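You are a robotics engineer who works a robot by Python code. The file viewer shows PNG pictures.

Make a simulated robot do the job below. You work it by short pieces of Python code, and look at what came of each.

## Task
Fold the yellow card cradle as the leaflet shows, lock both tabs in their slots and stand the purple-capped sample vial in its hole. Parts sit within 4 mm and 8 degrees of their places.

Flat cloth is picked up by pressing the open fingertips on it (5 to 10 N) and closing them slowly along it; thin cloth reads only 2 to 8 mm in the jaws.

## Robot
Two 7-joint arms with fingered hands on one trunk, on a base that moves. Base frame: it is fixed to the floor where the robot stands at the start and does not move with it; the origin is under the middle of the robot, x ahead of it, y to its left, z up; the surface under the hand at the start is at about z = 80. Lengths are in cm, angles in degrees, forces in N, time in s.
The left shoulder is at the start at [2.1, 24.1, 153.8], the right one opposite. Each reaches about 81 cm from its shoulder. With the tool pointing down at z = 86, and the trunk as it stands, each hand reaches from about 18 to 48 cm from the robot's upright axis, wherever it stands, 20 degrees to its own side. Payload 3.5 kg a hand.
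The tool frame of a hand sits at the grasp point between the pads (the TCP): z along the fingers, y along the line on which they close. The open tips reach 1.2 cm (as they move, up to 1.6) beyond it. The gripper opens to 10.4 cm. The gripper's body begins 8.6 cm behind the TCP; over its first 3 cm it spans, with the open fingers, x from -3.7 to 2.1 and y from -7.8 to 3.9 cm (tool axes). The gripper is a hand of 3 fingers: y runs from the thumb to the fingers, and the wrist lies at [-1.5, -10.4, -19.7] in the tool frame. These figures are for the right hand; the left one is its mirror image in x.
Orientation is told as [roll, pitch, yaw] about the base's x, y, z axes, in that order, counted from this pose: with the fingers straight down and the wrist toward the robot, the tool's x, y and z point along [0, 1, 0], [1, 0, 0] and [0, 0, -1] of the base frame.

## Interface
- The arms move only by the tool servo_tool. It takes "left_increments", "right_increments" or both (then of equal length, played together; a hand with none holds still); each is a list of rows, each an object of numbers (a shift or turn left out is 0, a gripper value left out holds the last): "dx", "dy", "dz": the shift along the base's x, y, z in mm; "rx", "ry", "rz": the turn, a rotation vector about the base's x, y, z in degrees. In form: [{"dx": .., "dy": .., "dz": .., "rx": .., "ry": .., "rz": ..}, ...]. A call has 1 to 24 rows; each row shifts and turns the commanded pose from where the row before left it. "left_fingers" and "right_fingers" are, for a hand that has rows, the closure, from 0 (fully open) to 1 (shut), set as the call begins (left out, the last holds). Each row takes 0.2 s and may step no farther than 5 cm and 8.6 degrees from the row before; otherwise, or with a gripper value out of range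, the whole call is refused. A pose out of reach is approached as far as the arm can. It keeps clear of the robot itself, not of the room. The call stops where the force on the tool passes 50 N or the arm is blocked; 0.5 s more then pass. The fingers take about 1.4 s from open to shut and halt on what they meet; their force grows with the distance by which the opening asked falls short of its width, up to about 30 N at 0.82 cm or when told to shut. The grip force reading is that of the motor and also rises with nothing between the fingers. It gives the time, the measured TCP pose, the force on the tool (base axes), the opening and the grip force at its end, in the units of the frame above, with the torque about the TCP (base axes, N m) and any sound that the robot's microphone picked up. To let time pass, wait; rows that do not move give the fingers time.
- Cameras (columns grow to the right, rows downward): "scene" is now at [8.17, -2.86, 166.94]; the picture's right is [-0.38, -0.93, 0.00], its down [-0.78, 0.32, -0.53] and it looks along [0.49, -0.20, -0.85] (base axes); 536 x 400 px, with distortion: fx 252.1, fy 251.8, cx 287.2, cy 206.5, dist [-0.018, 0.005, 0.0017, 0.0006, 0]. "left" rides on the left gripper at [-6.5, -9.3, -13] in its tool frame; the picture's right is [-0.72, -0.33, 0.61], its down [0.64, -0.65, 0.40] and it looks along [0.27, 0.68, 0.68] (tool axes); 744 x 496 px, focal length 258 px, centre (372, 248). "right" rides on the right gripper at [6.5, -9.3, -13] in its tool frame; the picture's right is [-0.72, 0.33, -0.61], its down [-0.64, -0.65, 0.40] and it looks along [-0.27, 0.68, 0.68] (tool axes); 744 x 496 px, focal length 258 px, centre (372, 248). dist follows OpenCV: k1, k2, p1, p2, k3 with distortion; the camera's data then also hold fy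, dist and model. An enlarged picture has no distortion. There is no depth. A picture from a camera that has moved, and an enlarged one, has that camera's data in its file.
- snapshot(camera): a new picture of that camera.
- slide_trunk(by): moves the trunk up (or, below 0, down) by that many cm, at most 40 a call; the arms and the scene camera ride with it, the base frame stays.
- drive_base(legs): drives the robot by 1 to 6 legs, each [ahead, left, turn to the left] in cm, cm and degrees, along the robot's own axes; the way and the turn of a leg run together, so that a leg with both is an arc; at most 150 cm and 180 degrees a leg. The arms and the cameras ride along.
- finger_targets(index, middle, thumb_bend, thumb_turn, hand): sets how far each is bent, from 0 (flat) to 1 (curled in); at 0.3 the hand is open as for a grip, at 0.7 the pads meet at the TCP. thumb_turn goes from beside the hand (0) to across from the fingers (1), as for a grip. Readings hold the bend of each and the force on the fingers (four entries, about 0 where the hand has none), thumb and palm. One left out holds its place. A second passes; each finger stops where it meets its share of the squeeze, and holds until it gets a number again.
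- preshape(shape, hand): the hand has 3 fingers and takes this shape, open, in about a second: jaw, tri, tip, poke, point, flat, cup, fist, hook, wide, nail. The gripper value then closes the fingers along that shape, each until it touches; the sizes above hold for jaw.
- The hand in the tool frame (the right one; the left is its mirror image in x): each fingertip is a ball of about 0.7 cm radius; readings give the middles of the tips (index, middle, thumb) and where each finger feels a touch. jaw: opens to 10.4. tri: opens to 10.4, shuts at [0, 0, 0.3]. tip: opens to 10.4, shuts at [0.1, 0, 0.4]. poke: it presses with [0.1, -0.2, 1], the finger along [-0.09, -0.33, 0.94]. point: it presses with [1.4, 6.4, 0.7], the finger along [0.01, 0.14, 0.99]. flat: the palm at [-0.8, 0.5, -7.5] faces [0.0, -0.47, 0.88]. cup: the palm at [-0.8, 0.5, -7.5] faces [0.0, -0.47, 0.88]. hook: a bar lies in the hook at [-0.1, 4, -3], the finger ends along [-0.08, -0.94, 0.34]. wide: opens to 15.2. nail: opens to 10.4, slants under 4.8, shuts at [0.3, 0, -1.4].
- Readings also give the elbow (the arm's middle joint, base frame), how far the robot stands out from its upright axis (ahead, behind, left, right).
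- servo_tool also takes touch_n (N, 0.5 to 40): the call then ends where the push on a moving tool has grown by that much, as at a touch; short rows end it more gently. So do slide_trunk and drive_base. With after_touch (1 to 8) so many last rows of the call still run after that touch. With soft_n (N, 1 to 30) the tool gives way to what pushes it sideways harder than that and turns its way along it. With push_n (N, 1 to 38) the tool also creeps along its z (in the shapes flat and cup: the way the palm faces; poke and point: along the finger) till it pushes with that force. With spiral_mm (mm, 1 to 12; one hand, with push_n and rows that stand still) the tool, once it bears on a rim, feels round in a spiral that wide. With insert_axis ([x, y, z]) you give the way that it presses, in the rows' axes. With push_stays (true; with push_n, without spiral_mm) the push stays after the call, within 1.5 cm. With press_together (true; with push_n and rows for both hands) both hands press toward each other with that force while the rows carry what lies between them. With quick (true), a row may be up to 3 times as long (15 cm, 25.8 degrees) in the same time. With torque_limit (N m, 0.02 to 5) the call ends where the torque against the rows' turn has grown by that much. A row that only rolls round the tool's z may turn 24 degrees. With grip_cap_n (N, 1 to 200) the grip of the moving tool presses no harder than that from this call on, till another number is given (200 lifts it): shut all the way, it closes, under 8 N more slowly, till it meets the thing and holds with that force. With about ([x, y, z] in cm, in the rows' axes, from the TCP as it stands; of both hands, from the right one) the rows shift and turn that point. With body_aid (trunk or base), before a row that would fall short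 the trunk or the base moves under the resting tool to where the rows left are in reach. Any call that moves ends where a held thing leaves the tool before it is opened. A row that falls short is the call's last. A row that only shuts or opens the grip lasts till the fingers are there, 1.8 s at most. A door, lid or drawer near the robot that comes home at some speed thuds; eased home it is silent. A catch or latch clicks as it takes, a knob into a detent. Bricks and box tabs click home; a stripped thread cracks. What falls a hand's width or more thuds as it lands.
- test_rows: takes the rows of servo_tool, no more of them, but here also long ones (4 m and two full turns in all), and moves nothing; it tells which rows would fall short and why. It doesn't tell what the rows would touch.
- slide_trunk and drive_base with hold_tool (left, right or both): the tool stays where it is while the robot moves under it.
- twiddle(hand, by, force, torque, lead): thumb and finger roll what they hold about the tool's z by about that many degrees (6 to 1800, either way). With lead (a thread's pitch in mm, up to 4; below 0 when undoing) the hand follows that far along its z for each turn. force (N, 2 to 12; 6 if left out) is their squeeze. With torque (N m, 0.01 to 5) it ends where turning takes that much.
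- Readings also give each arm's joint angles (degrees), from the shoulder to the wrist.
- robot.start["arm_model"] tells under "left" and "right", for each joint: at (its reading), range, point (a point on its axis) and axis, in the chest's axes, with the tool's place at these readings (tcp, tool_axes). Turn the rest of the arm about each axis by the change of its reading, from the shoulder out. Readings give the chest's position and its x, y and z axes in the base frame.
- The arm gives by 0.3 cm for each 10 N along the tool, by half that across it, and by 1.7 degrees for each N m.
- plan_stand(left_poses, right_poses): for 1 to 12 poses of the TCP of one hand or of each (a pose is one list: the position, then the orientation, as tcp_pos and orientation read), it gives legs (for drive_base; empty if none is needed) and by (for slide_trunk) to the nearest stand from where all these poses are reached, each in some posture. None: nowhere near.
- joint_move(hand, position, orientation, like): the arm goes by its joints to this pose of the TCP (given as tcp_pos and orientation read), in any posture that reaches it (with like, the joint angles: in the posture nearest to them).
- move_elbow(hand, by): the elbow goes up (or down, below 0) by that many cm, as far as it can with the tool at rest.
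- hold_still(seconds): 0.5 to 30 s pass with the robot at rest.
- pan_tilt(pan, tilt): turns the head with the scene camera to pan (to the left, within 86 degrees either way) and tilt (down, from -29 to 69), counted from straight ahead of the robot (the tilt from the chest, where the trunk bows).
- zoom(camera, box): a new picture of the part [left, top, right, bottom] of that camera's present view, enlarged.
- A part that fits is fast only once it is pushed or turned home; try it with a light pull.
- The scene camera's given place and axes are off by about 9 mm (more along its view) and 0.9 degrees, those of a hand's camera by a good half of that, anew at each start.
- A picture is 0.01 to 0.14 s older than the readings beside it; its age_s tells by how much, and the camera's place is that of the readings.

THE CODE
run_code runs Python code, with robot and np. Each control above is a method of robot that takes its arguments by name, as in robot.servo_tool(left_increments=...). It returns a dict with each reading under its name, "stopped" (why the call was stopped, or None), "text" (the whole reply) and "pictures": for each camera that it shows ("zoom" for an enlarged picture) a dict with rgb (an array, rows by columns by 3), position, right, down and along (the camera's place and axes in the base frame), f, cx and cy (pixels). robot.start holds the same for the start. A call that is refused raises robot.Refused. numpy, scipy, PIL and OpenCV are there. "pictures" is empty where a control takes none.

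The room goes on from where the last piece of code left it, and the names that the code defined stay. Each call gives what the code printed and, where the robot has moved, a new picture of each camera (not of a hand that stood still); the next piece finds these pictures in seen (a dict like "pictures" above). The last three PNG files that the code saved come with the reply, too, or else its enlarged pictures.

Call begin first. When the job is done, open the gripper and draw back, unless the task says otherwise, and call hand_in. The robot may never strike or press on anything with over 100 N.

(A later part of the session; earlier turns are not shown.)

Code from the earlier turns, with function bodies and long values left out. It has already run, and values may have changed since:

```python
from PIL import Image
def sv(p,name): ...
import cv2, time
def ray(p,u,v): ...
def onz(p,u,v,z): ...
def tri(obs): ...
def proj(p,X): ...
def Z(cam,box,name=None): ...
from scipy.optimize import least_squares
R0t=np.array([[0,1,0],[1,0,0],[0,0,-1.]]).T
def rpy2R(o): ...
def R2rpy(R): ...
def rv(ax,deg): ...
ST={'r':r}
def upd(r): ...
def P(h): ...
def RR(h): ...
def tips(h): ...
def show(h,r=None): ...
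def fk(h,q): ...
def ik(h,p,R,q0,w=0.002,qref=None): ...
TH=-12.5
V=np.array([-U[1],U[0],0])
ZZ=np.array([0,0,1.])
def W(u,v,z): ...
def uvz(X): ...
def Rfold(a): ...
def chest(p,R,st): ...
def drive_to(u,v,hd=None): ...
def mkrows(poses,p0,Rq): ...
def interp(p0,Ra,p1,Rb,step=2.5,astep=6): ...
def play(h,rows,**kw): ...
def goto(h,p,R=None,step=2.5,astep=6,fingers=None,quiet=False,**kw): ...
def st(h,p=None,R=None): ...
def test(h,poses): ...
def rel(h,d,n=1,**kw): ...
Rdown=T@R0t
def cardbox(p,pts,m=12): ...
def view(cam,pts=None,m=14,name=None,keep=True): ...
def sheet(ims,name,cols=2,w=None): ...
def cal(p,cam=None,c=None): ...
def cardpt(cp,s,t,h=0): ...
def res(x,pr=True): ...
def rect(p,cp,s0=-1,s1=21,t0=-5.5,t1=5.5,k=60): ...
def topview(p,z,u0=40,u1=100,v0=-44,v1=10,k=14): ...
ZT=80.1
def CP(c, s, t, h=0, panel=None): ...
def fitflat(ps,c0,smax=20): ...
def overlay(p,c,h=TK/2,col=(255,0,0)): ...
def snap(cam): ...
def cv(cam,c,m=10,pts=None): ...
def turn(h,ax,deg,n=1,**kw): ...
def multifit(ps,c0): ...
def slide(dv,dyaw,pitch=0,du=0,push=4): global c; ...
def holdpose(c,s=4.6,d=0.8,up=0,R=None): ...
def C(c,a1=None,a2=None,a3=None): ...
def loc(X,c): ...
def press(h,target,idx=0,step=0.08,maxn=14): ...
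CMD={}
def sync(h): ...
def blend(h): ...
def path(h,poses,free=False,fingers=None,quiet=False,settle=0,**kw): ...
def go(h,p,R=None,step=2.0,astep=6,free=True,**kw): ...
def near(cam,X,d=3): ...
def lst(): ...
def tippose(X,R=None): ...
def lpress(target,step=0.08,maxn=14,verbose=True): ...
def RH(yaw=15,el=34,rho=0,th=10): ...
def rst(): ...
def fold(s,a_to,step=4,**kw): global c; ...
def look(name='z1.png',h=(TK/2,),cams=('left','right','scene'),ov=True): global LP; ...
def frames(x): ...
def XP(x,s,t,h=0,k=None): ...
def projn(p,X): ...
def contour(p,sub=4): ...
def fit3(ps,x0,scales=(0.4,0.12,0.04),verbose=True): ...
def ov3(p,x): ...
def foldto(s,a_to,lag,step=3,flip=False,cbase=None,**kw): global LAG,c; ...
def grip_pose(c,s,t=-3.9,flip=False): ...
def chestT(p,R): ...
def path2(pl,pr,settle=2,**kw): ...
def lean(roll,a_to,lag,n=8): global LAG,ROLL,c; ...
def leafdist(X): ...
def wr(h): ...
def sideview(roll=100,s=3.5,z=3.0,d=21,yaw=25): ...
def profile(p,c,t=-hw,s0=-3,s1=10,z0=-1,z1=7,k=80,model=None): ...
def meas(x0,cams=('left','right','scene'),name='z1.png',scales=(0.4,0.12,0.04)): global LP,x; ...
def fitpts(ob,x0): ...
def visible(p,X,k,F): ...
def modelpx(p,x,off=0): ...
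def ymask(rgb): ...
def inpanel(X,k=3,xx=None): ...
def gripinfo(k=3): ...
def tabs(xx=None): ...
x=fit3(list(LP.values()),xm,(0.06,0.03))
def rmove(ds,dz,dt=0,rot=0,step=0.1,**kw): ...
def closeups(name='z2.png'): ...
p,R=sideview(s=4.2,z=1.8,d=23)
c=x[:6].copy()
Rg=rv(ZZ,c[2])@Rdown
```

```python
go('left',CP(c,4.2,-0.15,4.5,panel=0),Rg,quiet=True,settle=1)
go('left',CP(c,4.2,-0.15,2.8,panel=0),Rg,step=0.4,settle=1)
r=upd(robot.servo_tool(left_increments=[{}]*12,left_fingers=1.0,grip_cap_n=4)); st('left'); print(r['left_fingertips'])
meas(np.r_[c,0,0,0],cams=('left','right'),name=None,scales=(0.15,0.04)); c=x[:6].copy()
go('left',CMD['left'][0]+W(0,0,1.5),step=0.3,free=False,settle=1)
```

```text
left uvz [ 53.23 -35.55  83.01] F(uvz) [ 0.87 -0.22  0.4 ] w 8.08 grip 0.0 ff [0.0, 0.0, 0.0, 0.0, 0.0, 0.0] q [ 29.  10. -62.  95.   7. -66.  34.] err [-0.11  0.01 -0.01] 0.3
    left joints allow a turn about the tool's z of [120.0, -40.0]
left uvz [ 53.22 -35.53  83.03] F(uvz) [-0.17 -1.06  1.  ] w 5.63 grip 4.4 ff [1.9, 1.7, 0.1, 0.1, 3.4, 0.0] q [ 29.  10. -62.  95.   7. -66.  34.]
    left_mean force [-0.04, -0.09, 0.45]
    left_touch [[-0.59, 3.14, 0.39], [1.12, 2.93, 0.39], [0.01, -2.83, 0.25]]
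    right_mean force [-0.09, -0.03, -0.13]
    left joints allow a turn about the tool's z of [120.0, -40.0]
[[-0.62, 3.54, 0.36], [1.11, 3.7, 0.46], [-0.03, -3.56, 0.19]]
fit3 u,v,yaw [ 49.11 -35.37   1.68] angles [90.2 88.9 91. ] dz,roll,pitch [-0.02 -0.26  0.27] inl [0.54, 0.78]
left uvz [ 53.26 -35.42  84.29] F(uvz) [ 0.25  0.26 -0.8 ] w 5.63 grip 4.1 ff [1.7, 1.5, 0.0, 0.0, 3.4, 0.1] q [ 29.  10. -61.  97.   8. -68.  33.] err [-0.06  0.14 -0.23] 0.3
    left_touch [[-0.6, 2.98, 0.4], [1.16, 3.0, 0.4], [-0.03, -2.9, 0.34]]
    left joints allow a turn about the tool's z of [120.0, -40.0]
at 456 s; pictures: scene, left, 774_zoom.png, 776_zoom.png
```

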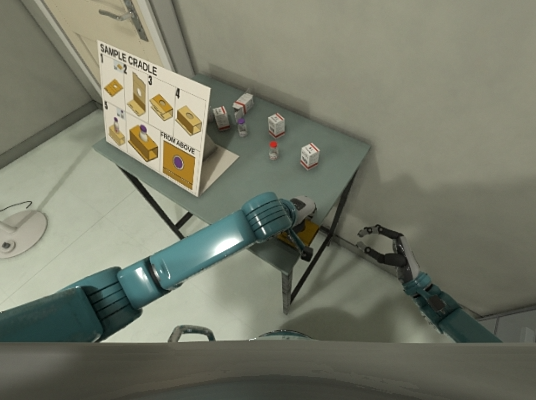

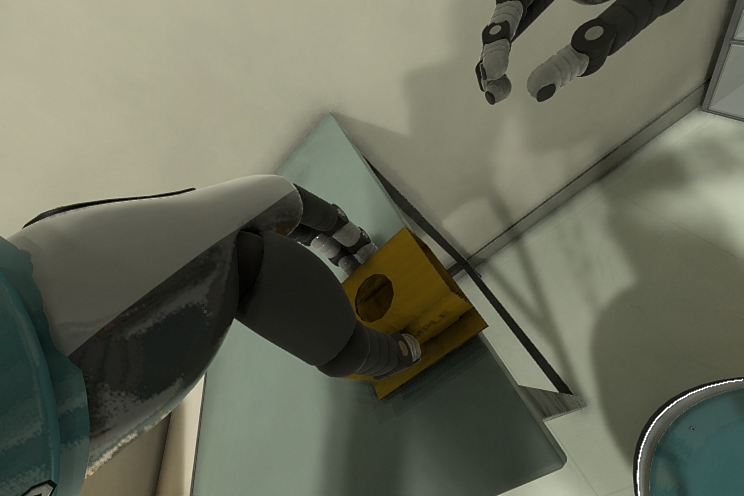

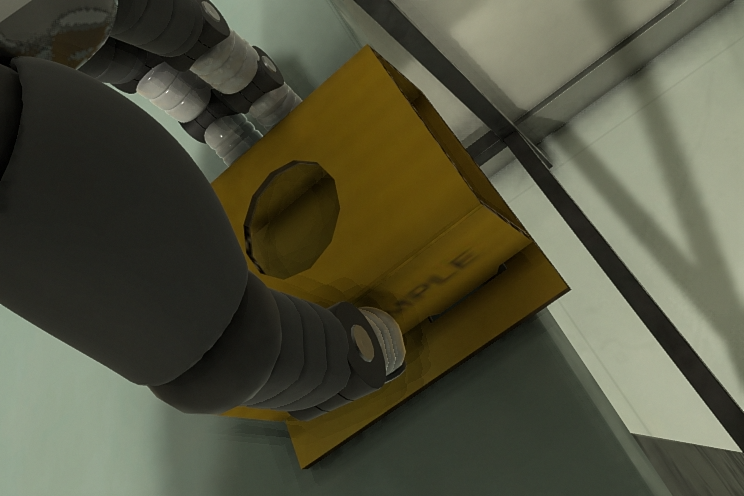

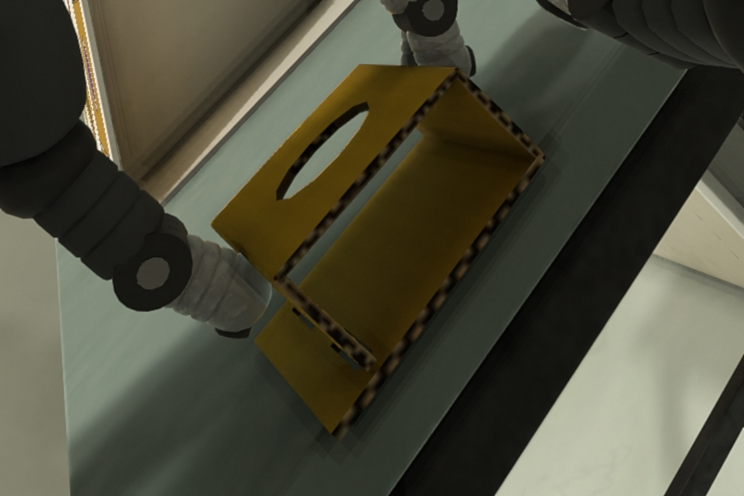

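```python
ct=np.r_[48.19,-16.1,0.22,90,89,91]
Rg=rv(ZZ,0.1)@Rdown
go('left',CP(ct,4.2,-0.15,4.3,panel=0),Rg,step=1.2,free=False,settle=1)
go('left',CP(ct,4.2,-0.15,3.1,panel=0),Rg,step=0.3,free=False,settle=2)
for k in range(8):
    r=go('left',CMD['left'][0]-ZZ*0.1,free=False,quiet=True,settle=3); print(uvz(P('left')),r.get('left_mean force'))
    if r['left_mean force'][2]>1.2: break
r=upd(robot.servo_tool(left_increments=[{}]*6,left_fingers=0.25)); st('left')
go('left',CMD['left'][0]+W(0,0,6),step=0.6,free=False,quiet=True)
go('left',W(43,-24,94),rv(ZZ,35)@Rdown,quiet=True)
upd(robot.preshape(shape='poke',hand='left'))
c=ct.copy(); meas(np.r_[c,0,0,0],name='z1.png'); c=x[:6].copy()
```

```text
left uvz [ 52.19 -16.25  84.47] F(uvz) [-0.48  0.3  -0.6 ] w 5.56 grip 4.3 ff [1.8, 1.7, 0.1, 0.0, 3.5, 0.0] q [ 36.  30. -53.  90.  35. -52.  13.] err [-0.2  -0.01 -0.05] 0.4
    left_touch [[-0.59, 3.05, 0.4], [1.07, 3.09, 0.4], [0.08, -2.89, 0.32]]
    left joints allow a turn about the tool's z of [90.0, -140.0]
left uvz [ 52.26 -16.22  83.15] F(uvz) [-0.82  0.02 -0.2 ] w 5.57 grip 4.5 ff [1.9, 1.6, 0.0, 0.0, 3.3, 0.0] q [ 36.  30. -53.  87.  35. -50.  12.] err [-0.13  0.01 -0.17] 0.4
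    left_mean force [0.24, -0.08, 0.13]
    left_touch [[-0.55, 3.0, 0.37], [1.1, 2.99, 0.42], [-0.02, -2.94, 0.32]]
    right_mean force [-0.24, 0.19, 0.19]
    left joints allow a turn about the tool's z of [80.0, -140.0]
[ 52.33 -16.28  83.09] [0.05, 0.33, -0.05]
[ 52.34 -16.29  83.09] [-0.01, -0.05, -0.2]
[ 52.35 -16.29  83.05] [0.35, 0.1, 1.18]
[ 52.34 -16.29  83.04] [0.44, 0.64, 1.17]
[ 52.25 -16.26  83.07] [-0.99, 0.26, 2.84]
left uvz [ 52.4  -16.3   82.84] F(uvz) [-0.3   0.44  0.1 ] w 7.98 grip 0.1 ff [0.0, 0.1, 0.1, 0.1, 0.0, 0.0] q [ 36.  29. -54.  87.  35. -50.  12.]
    left_mean force [0.07, 0.17, 0.62]
    right_mean force [0.05, 0.13, 0.0]
    left joints allow a turn about the tool's z of [80.0, -140.0]
fit3 u,v,yaw [ 48.25 -16.14   0.57] angles [91.5 88.7 91. ] dz,roll,pitch [-0.01 -0.17  0.13] inl [0.72, 0.72, 0.53]
at 474 s; pictures: scene, left, z1.png
```

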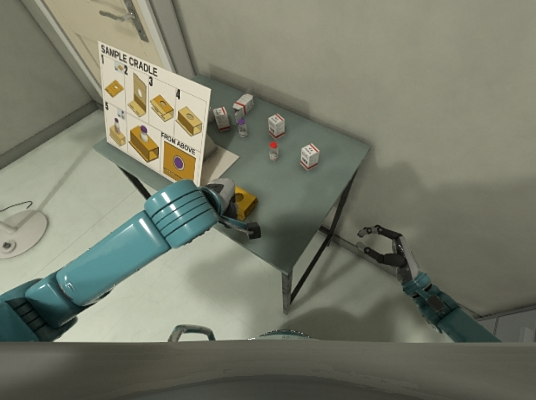

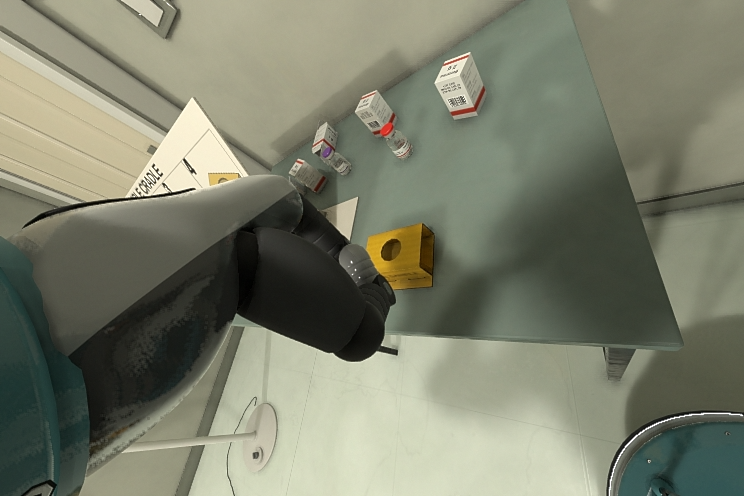

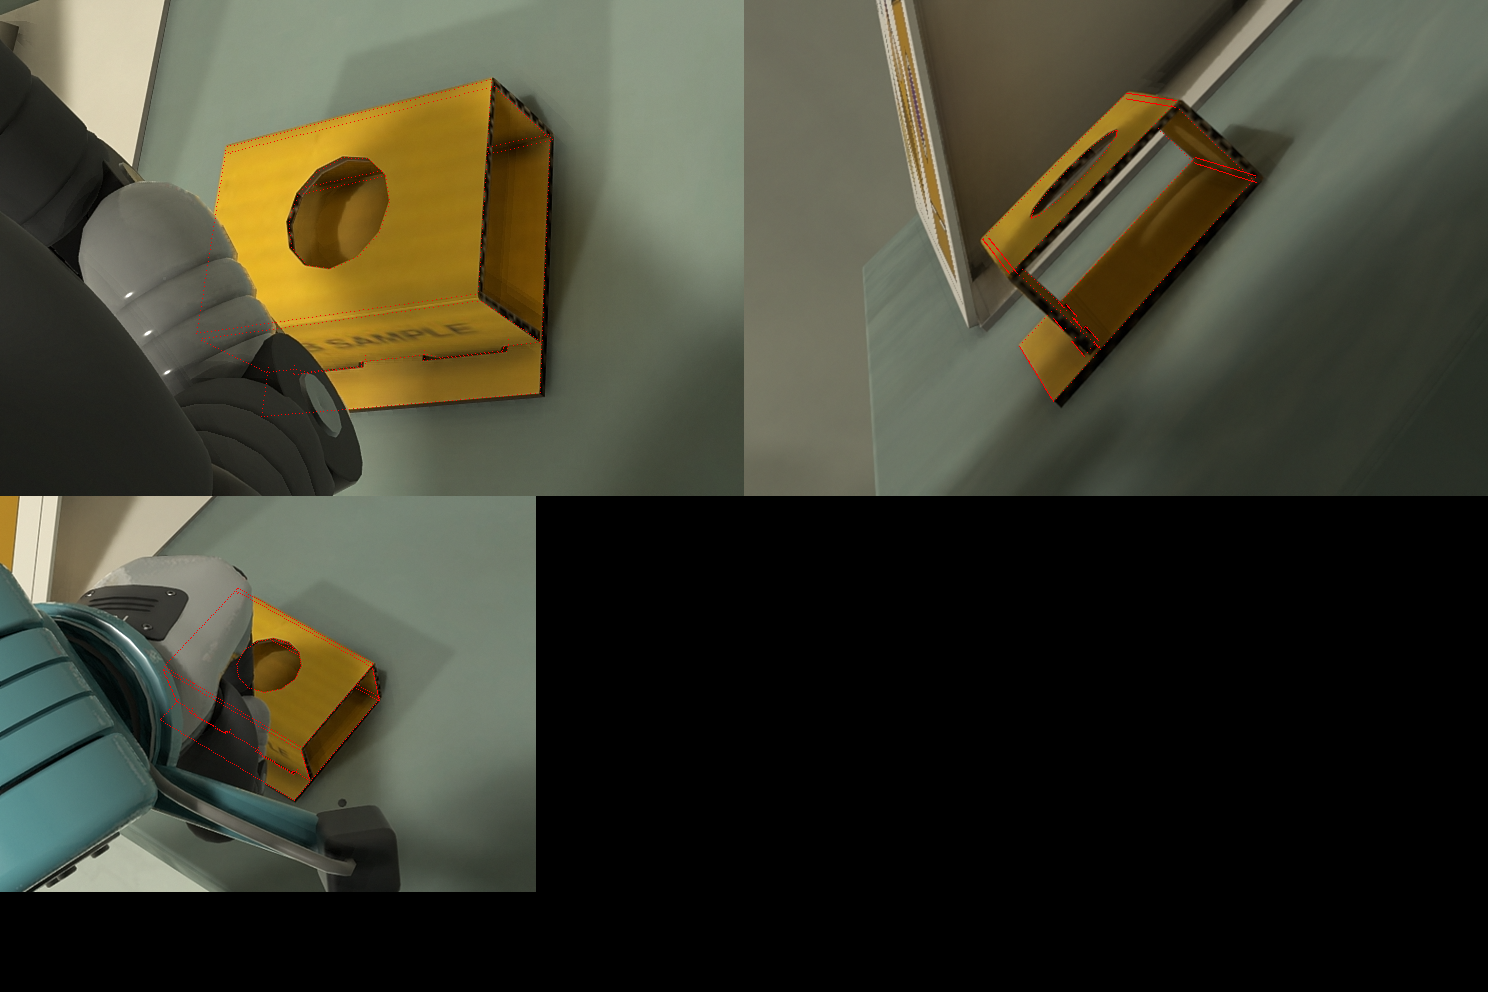

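```python
bx,by,bh=ST['r']['robot x, y, heading']; B=np.array([bx,by,0]); RB=rv(ZZ,bh)
go('left',B+RB@np.array([33,14,98]),RB@R0t)
go('right',W(56,-52,98),None,quiet=True)
go('right',B+RB@np.array([36,-16,98]),rv(ZZ,10)@RB@R0t)
print(uvz(ST['r']['left_elbow']),uvz(ST['r']['right_elbow']),ST['r']['stands out'])
VIAL=W(75.87,1.43,85.6)
for yaw in (90,80):
    Rv=rv(ZZ,yaw)@Rdown
    for stn in [(45,-66.5,80,117),(45,-66.5,90,117),(48,-66.5,85,112),(45,-66.5,85,122)]:
        u,v,hd,zc=stn; Cm=rv(ZZ,TH+hd)@rv([0,1,0],np.interp(zc,[115,125,132],[10,5.5,3.2])); cp_=W(u,v,zc)+rv(ZZ,TH+hd)@np.array([np.interp(zc,[115,125,132],[6.3,3.4,2]),0,0])
        q,e=ik('right',Cm.T@(VIAL-cp_),Cm.T@Rv,np.array([50,10,-30,60,10,-60,30.])); print(yaw,stn,q.round(),round(e,2),'elbow',uvz(cp_+Cm@fk('right',q)[2][3]))
```

```text
left uvz [ 37.6  -24.35  97.48] F(uvz) [-0.   -0.92  0.9 ] w 0.01 grip 0.1 ff [0.0, 0.0, 0.0, 0.0, 0.1, 0.0] q [  23.   33.  -50.  144.    5. -107.   59.] err [ 0.48  0.1  -0.52] 0.3
    left hand out of reach, approached as far as the arm can row 4 (row 4: joint 4 at its end (1 is at the shoulder); short by 0.7 cm and 0.0 degrees)
    left joints allow a turn about the tool's z of [0.0, -10.0]
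right uvz [ 56.14 -47.85  98.24] F(uvz) [-0.25 -0.26 -0.1 ] w 1.21 grip 0.0 ff [0.0, 0.0, 0.1, 0.0, 0.0, 0.0] q [ 32.  46. -52. 142.  22. -92.  58.] err [0.08 0.05 0.24] 0.2
    right joints allow a turn about the tool's z of [30.0, -250.0]
[  8.55 -13.82 104.23] [ 55.31 -82.26 109.74] [41.6, 24.0, 45.9, 51.7]
90 (45, -66.5, 80, 117) [ 68.   8. -27.  45.  25. -62.   4.] 0.0 elbow [ 77.59 -36.93 103.41]
90 (45, -66.5, 90, 117) [ 57.  24. -23.  66.  28. -70.  10.] 0.0 elbow [ 80.36 -36.3   99.85]
90 (48, -66.5, 85, 112) [ 65.  15. -26.  65.  25. -76.  12.] 0.0 elbow [ 81.64 -35.39  97.01]
90 (45, -66.5, 85, 122) [ 62.  12. -26.  41.  27. -55.   2.] 0.0 elbow [ 76.91 -36.95 107.03]
80 (45, -66.5, 80, 117) [ 67.   7. -28.  47.  18. -64.  17.] 0.0 elbow [ 76.96 -36.97 103.  ]
80 (45, -66.5, 90, 117) [ 56.  22. -23.  68.  20. -73.  22.] 0.0 elbow [ 79.44 -36.19  99.41]
80 (48, -66.5, 85, 112) [ 65.  13. -27.  66.  17. -79.  23.] 0.0 elbow [ 80.66 -35.24  96.7 ]
80 (45, -66.5, 85, 122) [ 61.  11. -27.  43.  18. -57.  17.] 0.0 elbow [ 76.36 -37.06 106.57]
at 480 s; pictures: scene, right, left
```

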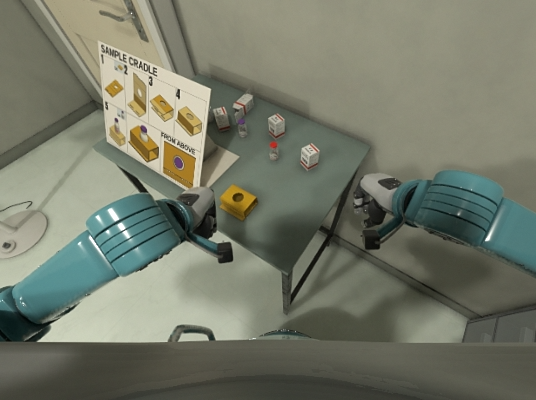

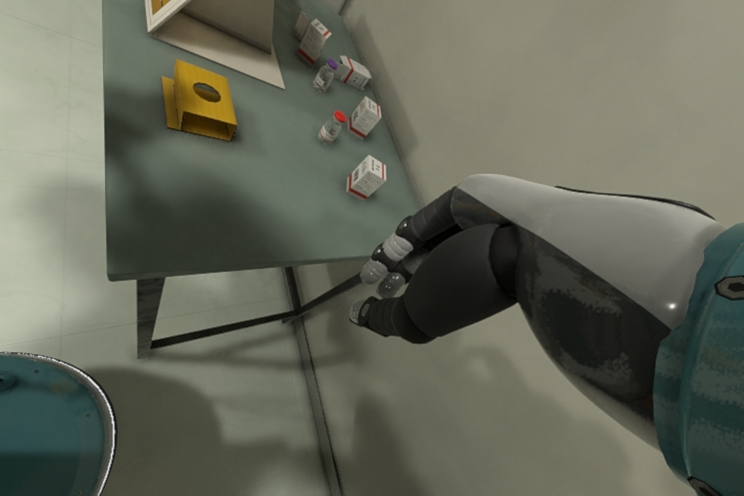

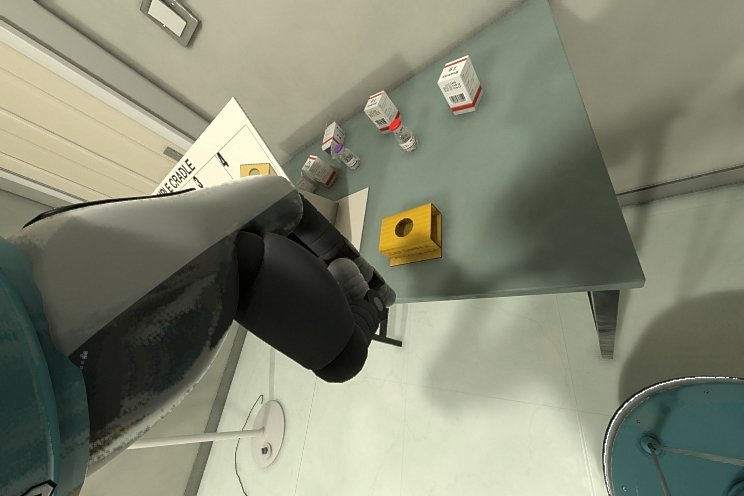

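```python
pr=snap('right'); psn=snap('scene')
print('far corner',uvz(onz(psn,371,147,ZT)),'skirting',uvz(onz(pr,330,470,0)),uvz(onz(pr,300,350,0)),uvz(onz(psn,440,305,0)),'leg foot',uvz(onz(pr,144,357,0)))
print('crossbar',[uvz(onz(pr,200,335,z)) for z in (5,10,15,20)])
upd(robot.slide_trunk(by=4,hold_tool='both'))
sync('left'); sync('right')
go('right',B+RB@np.array([42,-22,97]),rv(ZZ,5)@RB@R0t)
go('left',B+RB@np.array([33,16,94]),RB@R0t)
for h in ('right','left'):
    r=upd(robot.move_elbow(hand=h,by=-12)); print(h,uvz(r[h+'_elbow']),r['stands out'],r['stopped'],r[h+'_joint angles'])
```

```text
far corner [ 95.1  -38.62  80.1 ] skirting [ 97.76 -95.04   0.  ] [ 96.19 -49.73   0.  ] [  94.54 -104.1     0.  ] leg foot [ 46.72 -37.33   0.  ]
crossbar [array([ 60.84, -35.12,   5.  ]), array([ 60.06, -35.82,  10.  ]), array([ 59.29, -36.51,  15.  ]), array([ 58.52, -37.21,  20.  ])]
right uvz [ 64.41 -49.76  97.06] F(uvz) [ 0.1 -0.9  0.1] w 1.21 grip 0.0 ff [0.0, 0.0, 0.0, 0.0, 0.0, 0.0] q [ 30.  52. -50. 125.  24. -74.  55.] err [ 0.04 -0.12  0.06] 0.3
    right joints allow a turn about the tool's z of [50.0, -220.0]
left uvz [ 35.79 -22.84  93.8 ] F(uvz) [ 0.01 -0.51  0.2 ] w 0.01 grip 0.0 ff [0.0, 0.0, 0.1, 0.0, 0.0, 0.0] q [ 12.  41. -52. 136.   0. -88.  62.] err [-0.23 -0.07 -0.2 ] 0.3
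    left joints allow a turn about the tool's z of [290.0, -60.0]
right [ 41.77 -76.99 103.97] [47.4, 24.0, 49.4, 38.6] None [5.9, 17.0, -9.7, 124.4, 11.2, -87.0, 13.2]
left [  0.21 -28.11 103.5 ] [47.4, 24.0, 37.6, 38.6] None [-9.4, 15.7, -24.7, 135.1, -8.8, -84.7, 28.7]
at 487 s; pictures: scene, right, left
```

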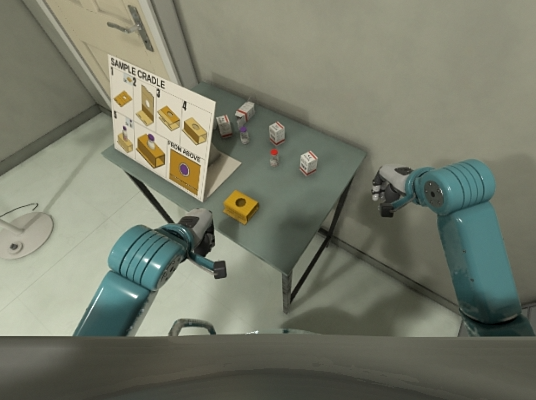

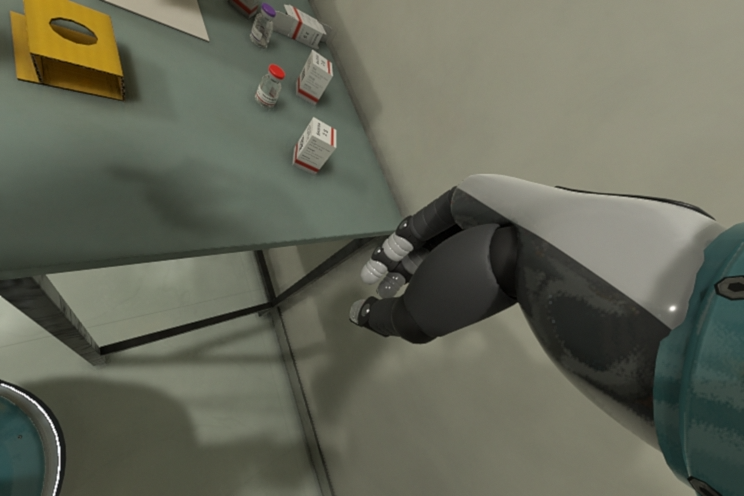

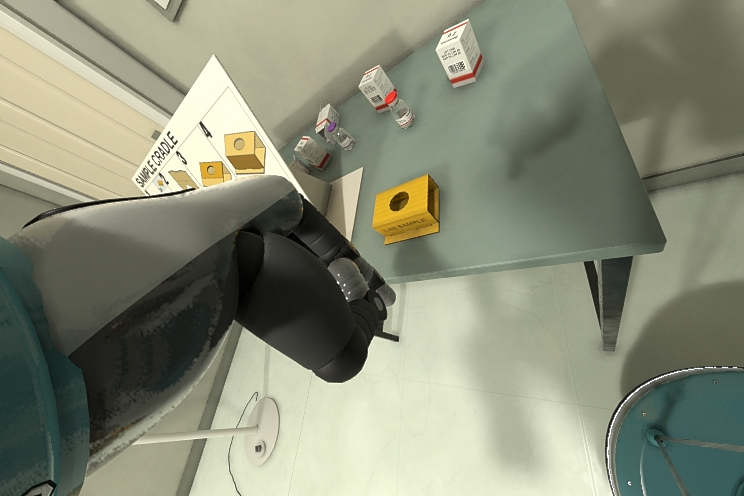

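```python
drive_to(22,-67,85)
drive_to(43.5,-67)
print(ST['r']['stands out']); st('left'); st('right')
upd(robot.pan_tilt(pan=-10,tilt=40))
```

```text
base [ 22.79 -67.41   0.  ] 83.2 None
base [ 42.38 -67.13   0.  ] 83.0 None
[47.4, 24.0, 37.6, 38.6]
left uvz [ 30.4  -32.26  93.92] F(uvz) [-0.34  0.13 -0.2 ] w 0.01 grip 0.1 ff [0.0, 0.1, 0.0, 0.0, 0.0, 0.1] q [ -9.  16. -25. 135.  -9. -85.  29.]
right uvz [ 69.3  -27.78  97.01] F(uvz) [ 1.2   0.57 -0.7 ] w 1.21 grip 0.0 ff [0.0, 0.0, 0.0, 0.0, 0.1, 0.0] q [  6.  17. -10. 124.  11. -87.  13.]
at 494 s; pictures: scene, right, left
```

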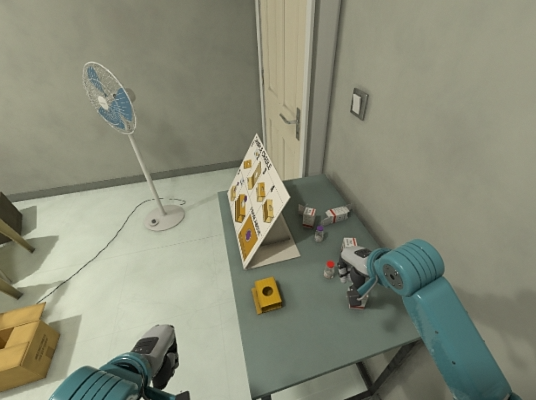

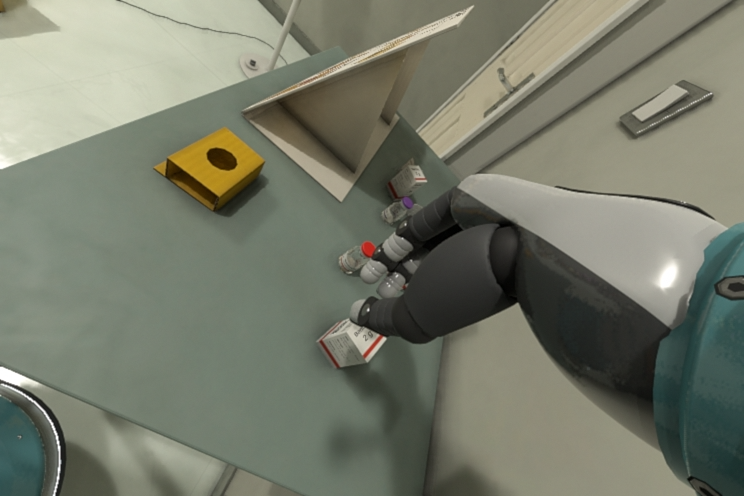

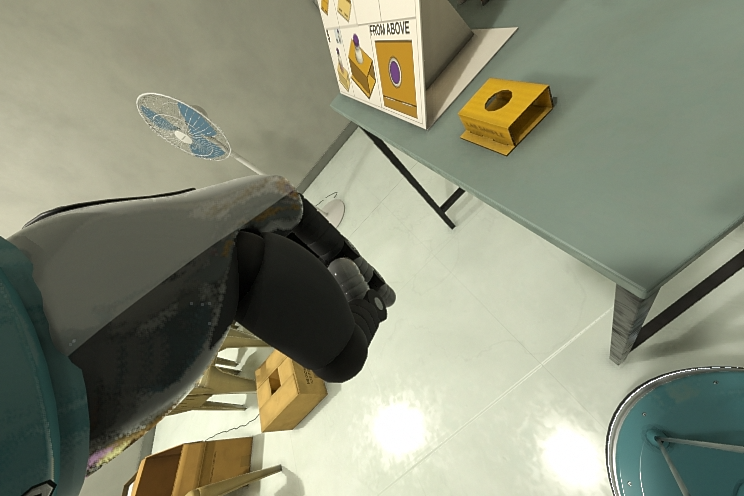

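```python
sync('left'); sync('right')
Rv=rv(ZZ,90)@Rdown
go('left',W(36,-20,88),rv(ZZ,70)@rv(V,-20)@Rdown)
go('right',W(75,-14,96),Rv,fingers=0.6); print(uvz(ST['r']['right_elbow']),ST['r']['stands out'])
upd(robot.slide_trunk(by=-13,hold_tool='both')); print(ST['r']['chest position'],ST['r']['stopped'],uvz(ST['r']['right_elbow']),ST['r']['stands out'])
sync('left'); sync('right')
upd(robot.pan_tilt(pan=-15,tilt=30))
def around(cam,X,d=3.5):
    return cv(cam,c,pts=[X+W(a,b,e) for a in (-d,d) for b in (-d,d) for e in (-d,d)],m=0)
VM=W(75.87,1.43,83)
va=around('right',VM); vb=around('scene',VM); vc=around('scene',VM+W(0,5,0),14)
sheet([va,vb,vc],'z1.png')
```

```text
left uvz [ 36.04 -19.92  87.96] F(uvz) [-0.91 -0.51  0.9 ] w 0.01 grip 0.0 ff [0.0, 0.0, 0.0, 0.1, 0.0, 0.0] q [  1.  16. -28. 104.  -9. -41.  27.] err [ 0.04  0.08 -0.04] 0.1
    left joints allow a turn about the tool's z of [60.0, -20.0]
right uvz [ 75.03 -14.09  96.  ] F(uvz) [-0.51 -0.01  0.1 ] w 3.94 grip 0.1 ff [0.1, 0.0, 0.0, 0.0, 0.0, 0.1] q [ 30.  17. -10.  87.  19. -74.   3.] err [ 0.03 -0.09  0.  ] 0.4
    right joints allow a turn about the tool's z of [120.0, -80.0]
[ 76.83 -51.3  108.32] [62.8, 24.0, 37.5, 38.3]
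[28.46, -69.84, 119.86] None [ 78.73 -45.46  97.69] [62.8, 24.0, 38.9, 39.8]
at 502 s; pictures: scene, right, left, z1.png
```

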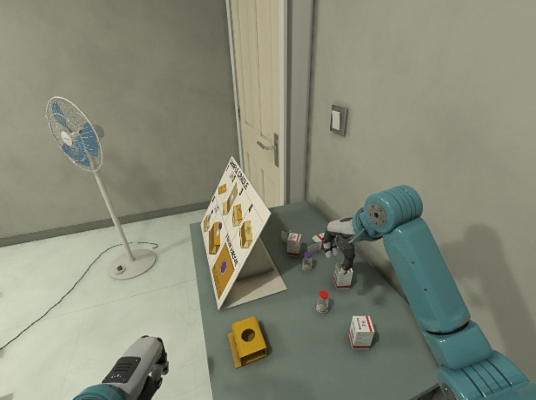

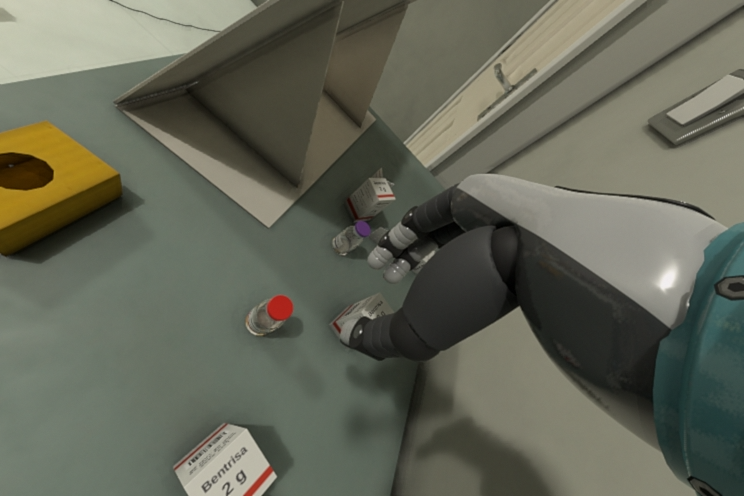

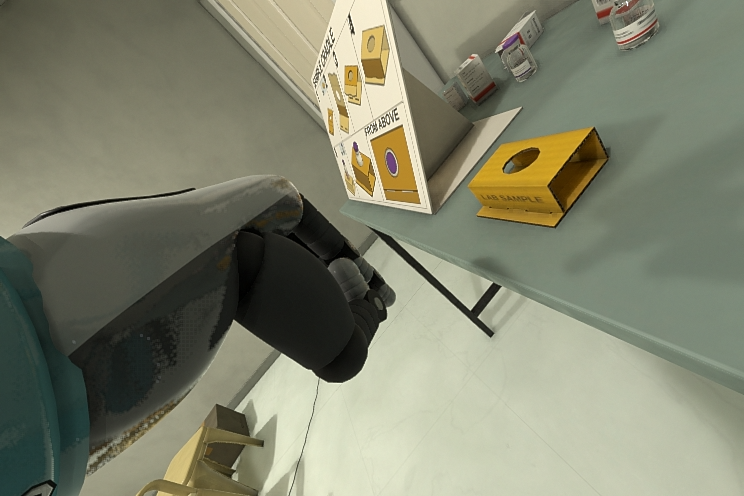

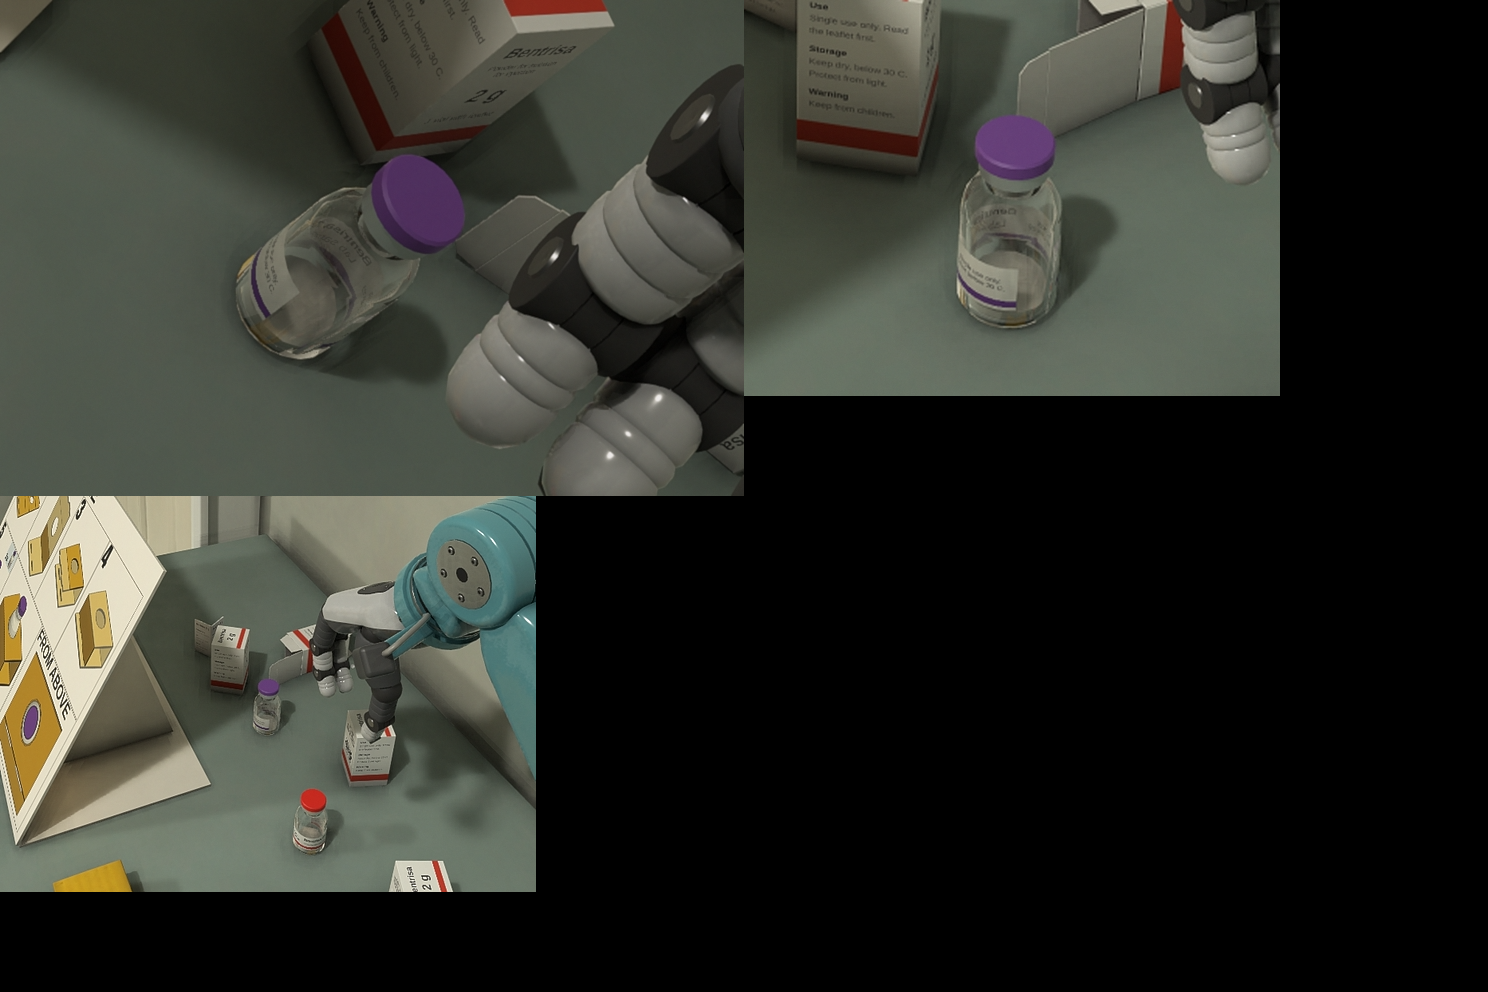

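```python
def pmask(rgb):
    hsv=cv2.cvtColor(cv2.GaussianBlur(rgb,(3,3),0),cv2.COLOR_RGB2HSV); return ((hsv[...,0]>125)&(hsv[...,0]<160)&(hsv[...,1]>80)&(hsv[...,2]>35)).astype(np.uint8)
def capcont(p):
    cs,_=cv2.findContours(pmask(p['rgb']),cv2.RETR_EXTERNAL,cv2.CHAIN_APPROX_NONE); k=max(cs,key=cv2.contourArea); return k[:,0].astype(float)
ang=np.radians(np.arange(0,360,6))
def caphull(p,y,off=0):
    X=np.vstack([W(y[0],y[1],y[2]-h)+off+y[3]*np.c_[np.cos(ang),np.sin(ang),0*ang] for h in (0,y[4])])
    return cv2.convexHull(np.float32(projn(p,X)))
def fitcap(ps,y0,fixsize=False):
    Q=[capcont(p)[::3] for p in ps]
    def f(y):
        o=[]
        for i,p in enumerate(ps):
            H=caphull(p,y[:5],y[5+3*i:8+3*i]); k=np.linalg.norm(W(*y[:3])-p['position'])/p['f']
            o+= [cv2.pointPolygonTest(H,(float(a),float(b)),True)*k/0.02/np.sqrt(len(Q[i])/10) for a,b in Q[i]]
        return np.r_[o,y[5:]/0.12,(y[3:5]-np.array(y0[3:5]))/(0.005 if fixsize else 1)]
    y=np.r_[y0,np.zeros(3*len(ps))]
    def jac(y):
        f0=f(y); return np.array([(f(y+np.eye(len(y))[j]*0.003)-f0)/0.003 for j in range(len(y))]).T
    s_=least_squares(f,y,jac,loss='soft_l1',max_nfev=40); print('cap',s_.x[:5],'offs',uvz(s_.x[5:].reshape(-1,3)).round(2).tolist(),'cost',round(s_.cost,1)); return s_.x[:5]
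vs=[va,vb,around('left',VM)]
go('right',W(78,-8,94),rv(ZZ,85)@Rdown,quiet=True,settle=1); vs.append(around('right',VM))
go('right',W(80,-2,93),Rv,settle=1); vs.append(around('right',VM)); print(uvz(ST['r']['right_elbow']))
go('right',W(77,-4,91),rv(ZZ,85)@Rdown,quiet=True,settle=1); vs.append(around('right',VM))
cap=fitcap(vs,[75.87,1.43,85.8,1.05,0.4])
sheet(vs[2:],'z1.png')
```

```text
right uvz [79.84 -2.   92.98] F(uvz) [ 0.62 -0.48 -0.5 ] w 3.94 grip 0.1 ff [0.0, 0.0, 0.0, 0.1, 0.0, 0.0] q [ 61.  16. -10.  60.  23. -75.  -6.] err [-0.16  0.   -0.02] 0.3
    right joints allow a turn about the tool's z of [80.0, -30.0]
[ 77.53 -39.27 104.51]
cap [75.1   0.17 86.52  1.08  0.4 ] offs [[-0.06, -0.05, 0.03], [0.02, -0.02, 0.02], [-0.01, 0.21, -0.2], [-0.01, -0.04, 0.01], [0.01, -0.03, 0.01], [-0.0, 0.03, 0.03]] cost 20.7
at 505 s; pictures: scene, right, z1.png
```

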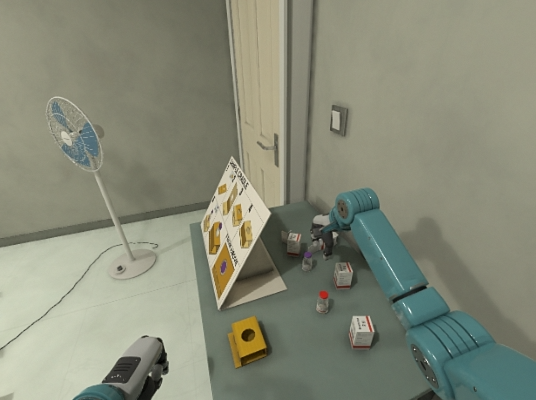

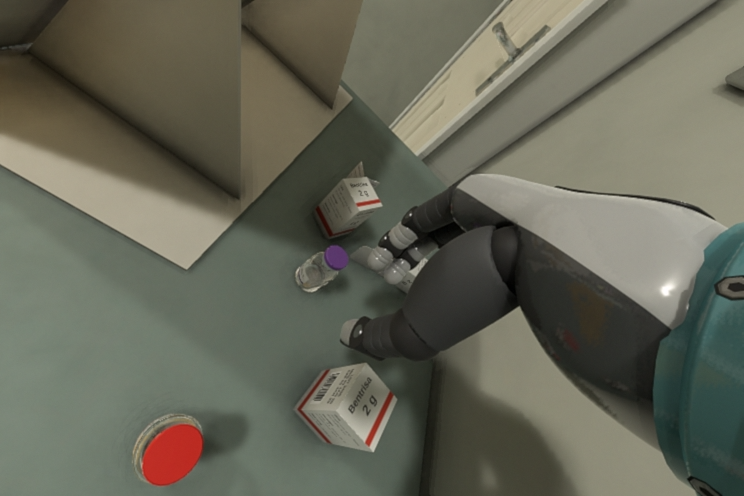

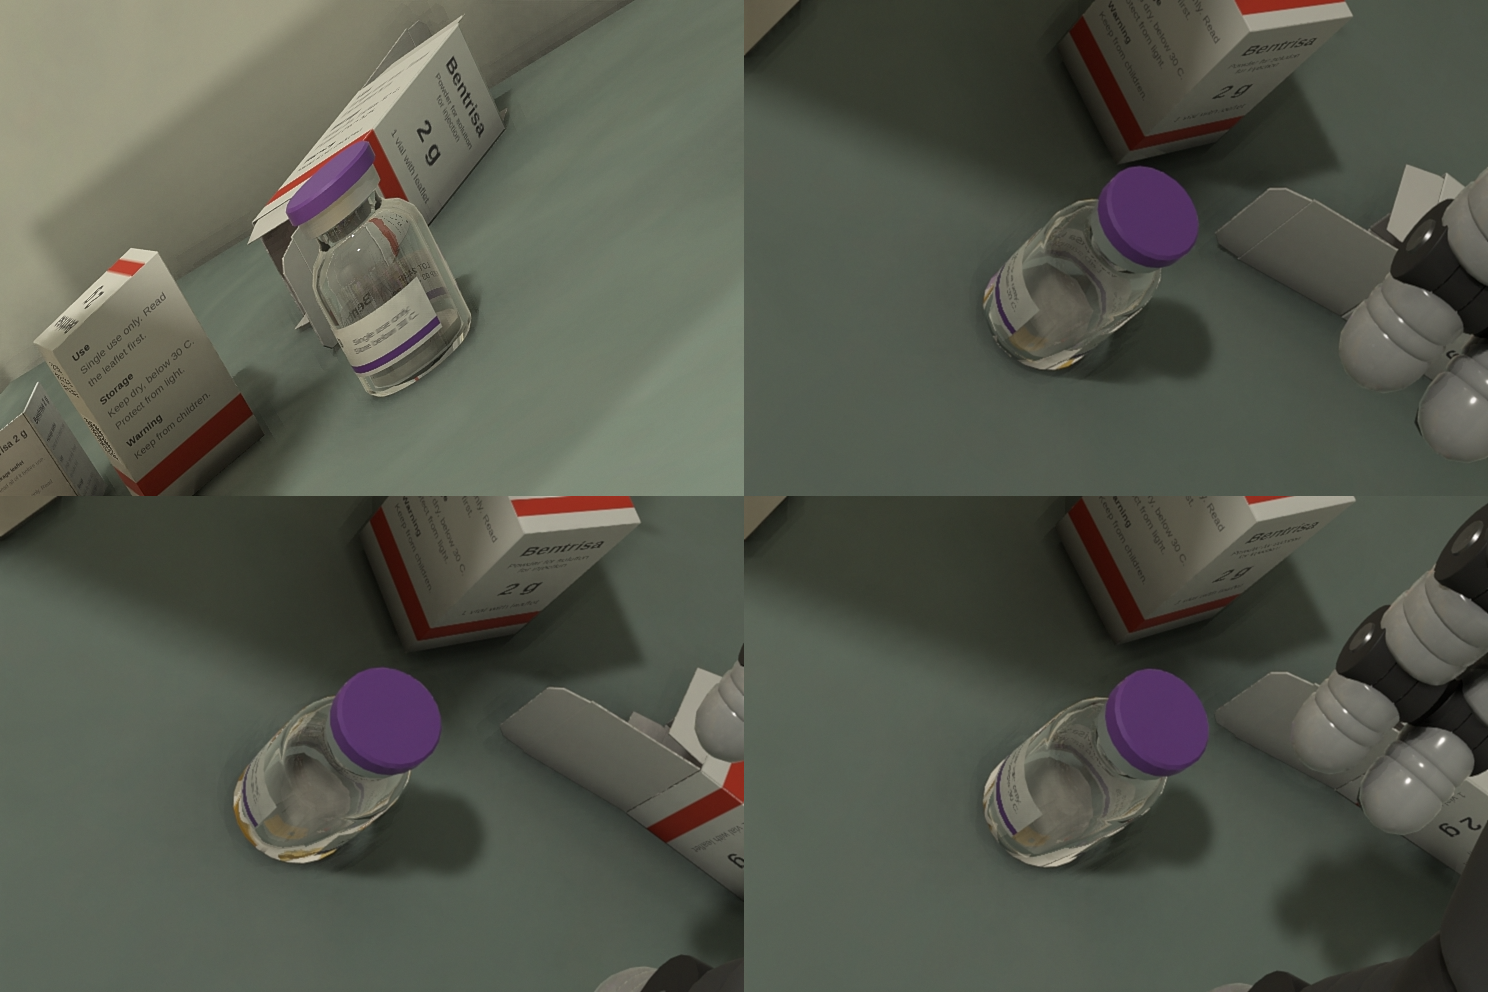

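```python
def ovv(p,cap,rb=1.45,zb=ZT,axis=ZZ):
    im=p['rgb'].copy()
    for r_,z in [(cap[3],cap[2]),(cap[3],cap[2]-0.4),(0.98,cap[2]-1.05),(rb,zb),(rb,zb+4.3)]:
        q=projn(p,W(cap[0],cap[1],z)+r_*np.c_[np.cos(ang),np.sin(ang),0*ang]); cv2.polylines(im,[np.int32(q*16)],True,(255,255,0),1,cv2.LINE_AA,4)
    return im
sheet([ovv(p,cap) for p in (vs[1],vs[2],vs[3],vs[5])],'z1.png')
print('box near corner',uvz(onz(vs[5],1126-744,645-496,ZT)),uvz(onz(vs[5],1228-744,618-496,ZT)),'flap',uvz(tri([(vs[5],472,222),(vs[4],502,232),(vs[0],456,250)])[0]))
pr=snap('right'); print('box2',uvz(onz(pr,295,408,ZT)),uvz(onz(pr,325,369,ZT)))
meas(np.r_[c,0,0,0],cams=('left','scene'),name=None)
```

```text
box near corner [75.24  6.6  80.1 ] [77.63  9.95 80.1 ] flap [78.27  5.77 80.85]
box2 [ 79.58 -10.13  80.1 ] [80.88 -6.37 80.1 ]
fit3 u,v,yaw [ 48.27 -16.24   0.58] angles [91.1 88.8 90.9] dz,roll,pitch [-0.   -0.03  0.12] inl [0.8, 0.79]
at 505 s; pictures: z1.png
```

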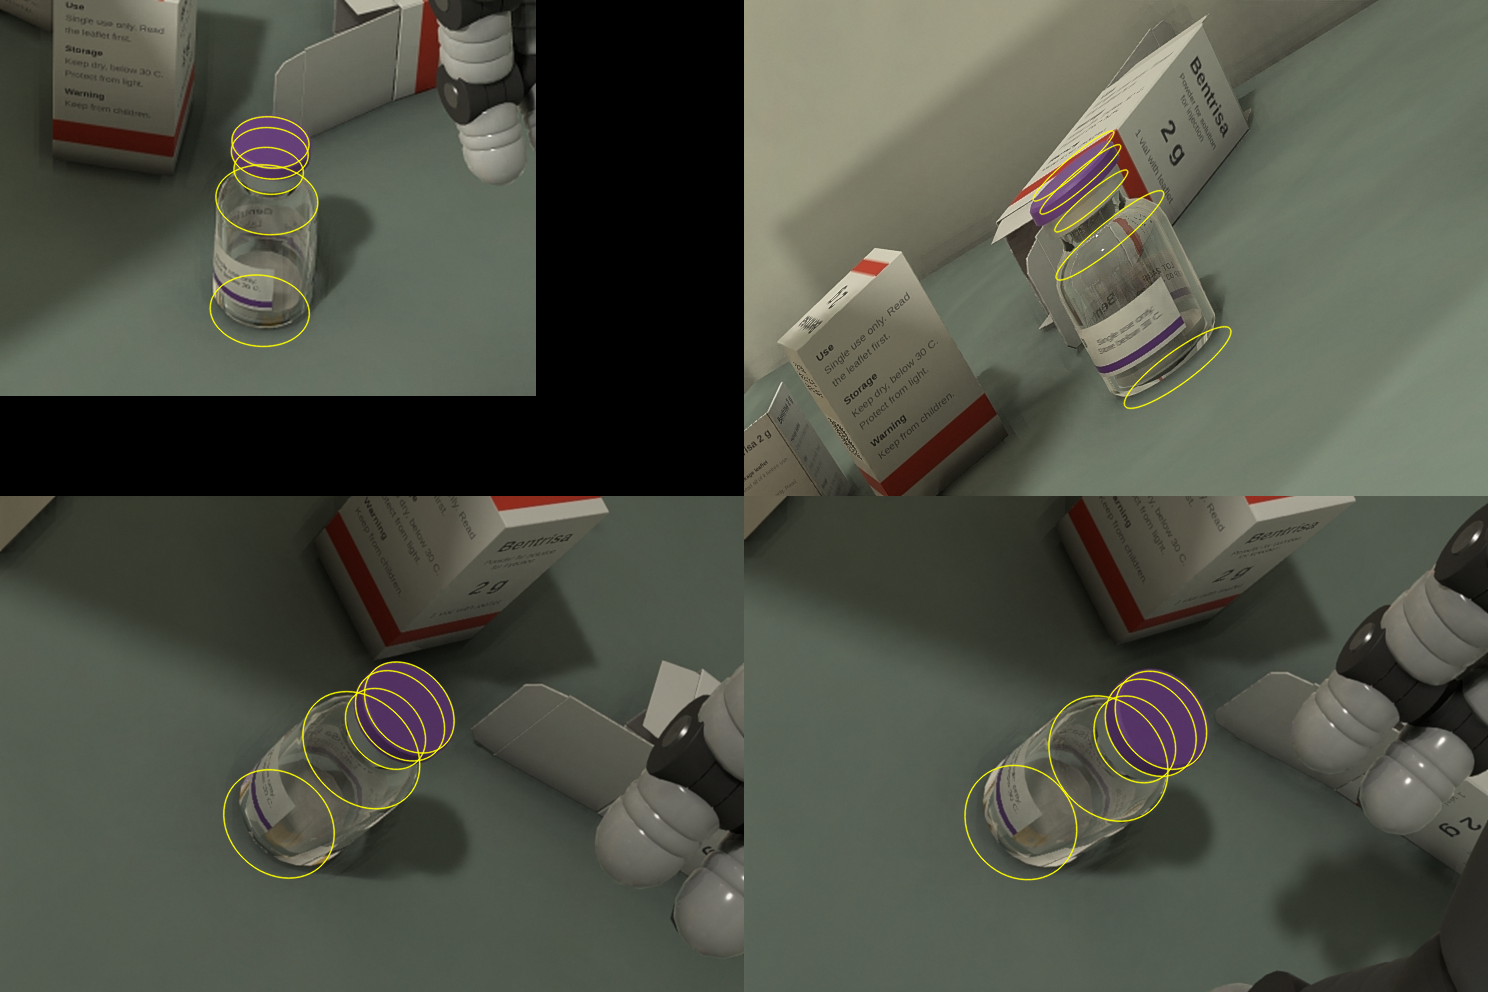

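```python
def rmask(rgb):
    hsv=cv2.cvtColor(cv2.GaussianBlur(rgb,(3,3),0),cv2.COLOR_RGB2HSV); return (((hsv[...,0]<7)|(hsv[...,0]>172))&(hsv[...,1]>150)&(hsv[...,2]>60)).astype(np.uint8)
pmask0=pmask
RM=W(72.2,-14.5,85.5)
rs=[around('right',RM,1.8),around('left',RM,2.2),around('scene',RM,2.2)]
more=[]
for pl_,pr_ in [((40,-20,89),(77,-8,93)),((44,-24,89),(76,-16,93)),((46,-28,88),(80,-18,92))]:
    go('left',W(*pl_),rv(ZZ,55)@rv(V,-25)@Rdown,quiet=True,settle=1); go('right',W(*pr_),Rv,quiet=True,settle=1)
    rs+=[around('left',RM,2.2),around('right',RM,1.8)]; more+=[around('left',VM)]
pmask=rmask; rc=fitcap(rs,[72.3,-14.5,86.2,1.08,0.4]); pmask=pmask0
cap=fitcap(vs+more,[75.3,0.5,86.2,1.08,0.4])
sheet(rs[-2:]+more[-2:],'z1.png')
```

```text
cap [ 72.26 -14.54  86.26   1.11   0.41] offs [[0.01, 0.03, 0.12], [0.59, 1.67, -1.54], [0.07, -0.01, 0.03], [-0.1, 0.02, -0.05], [0.07, -0.01, -0.02], [0.02, -0.15, -0.04], [0.02, -0.05, 0.02], [-0.1, 0.04, 0.02], [0.07, 0.03, 0.02]] cost 448.8
cap [75.1   0.22 86.4   1.08  0.38] offs [[-0.05, -0.07, 0.1], [0.04, -0.01, 0.07], [-0.03, 0.14, -0.08], [-0.01, -0.06, 0.09], [0.01, -0.05, 0.08], [-0.0, 0.0, 0.11], [-0.05, 0.07, -0.19], [0.12, -0.07, -0.21], [-0.01, 0.17, -0.19]] cost 81.5
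at 513 s; pictures: scene, right, left, z1.png
```

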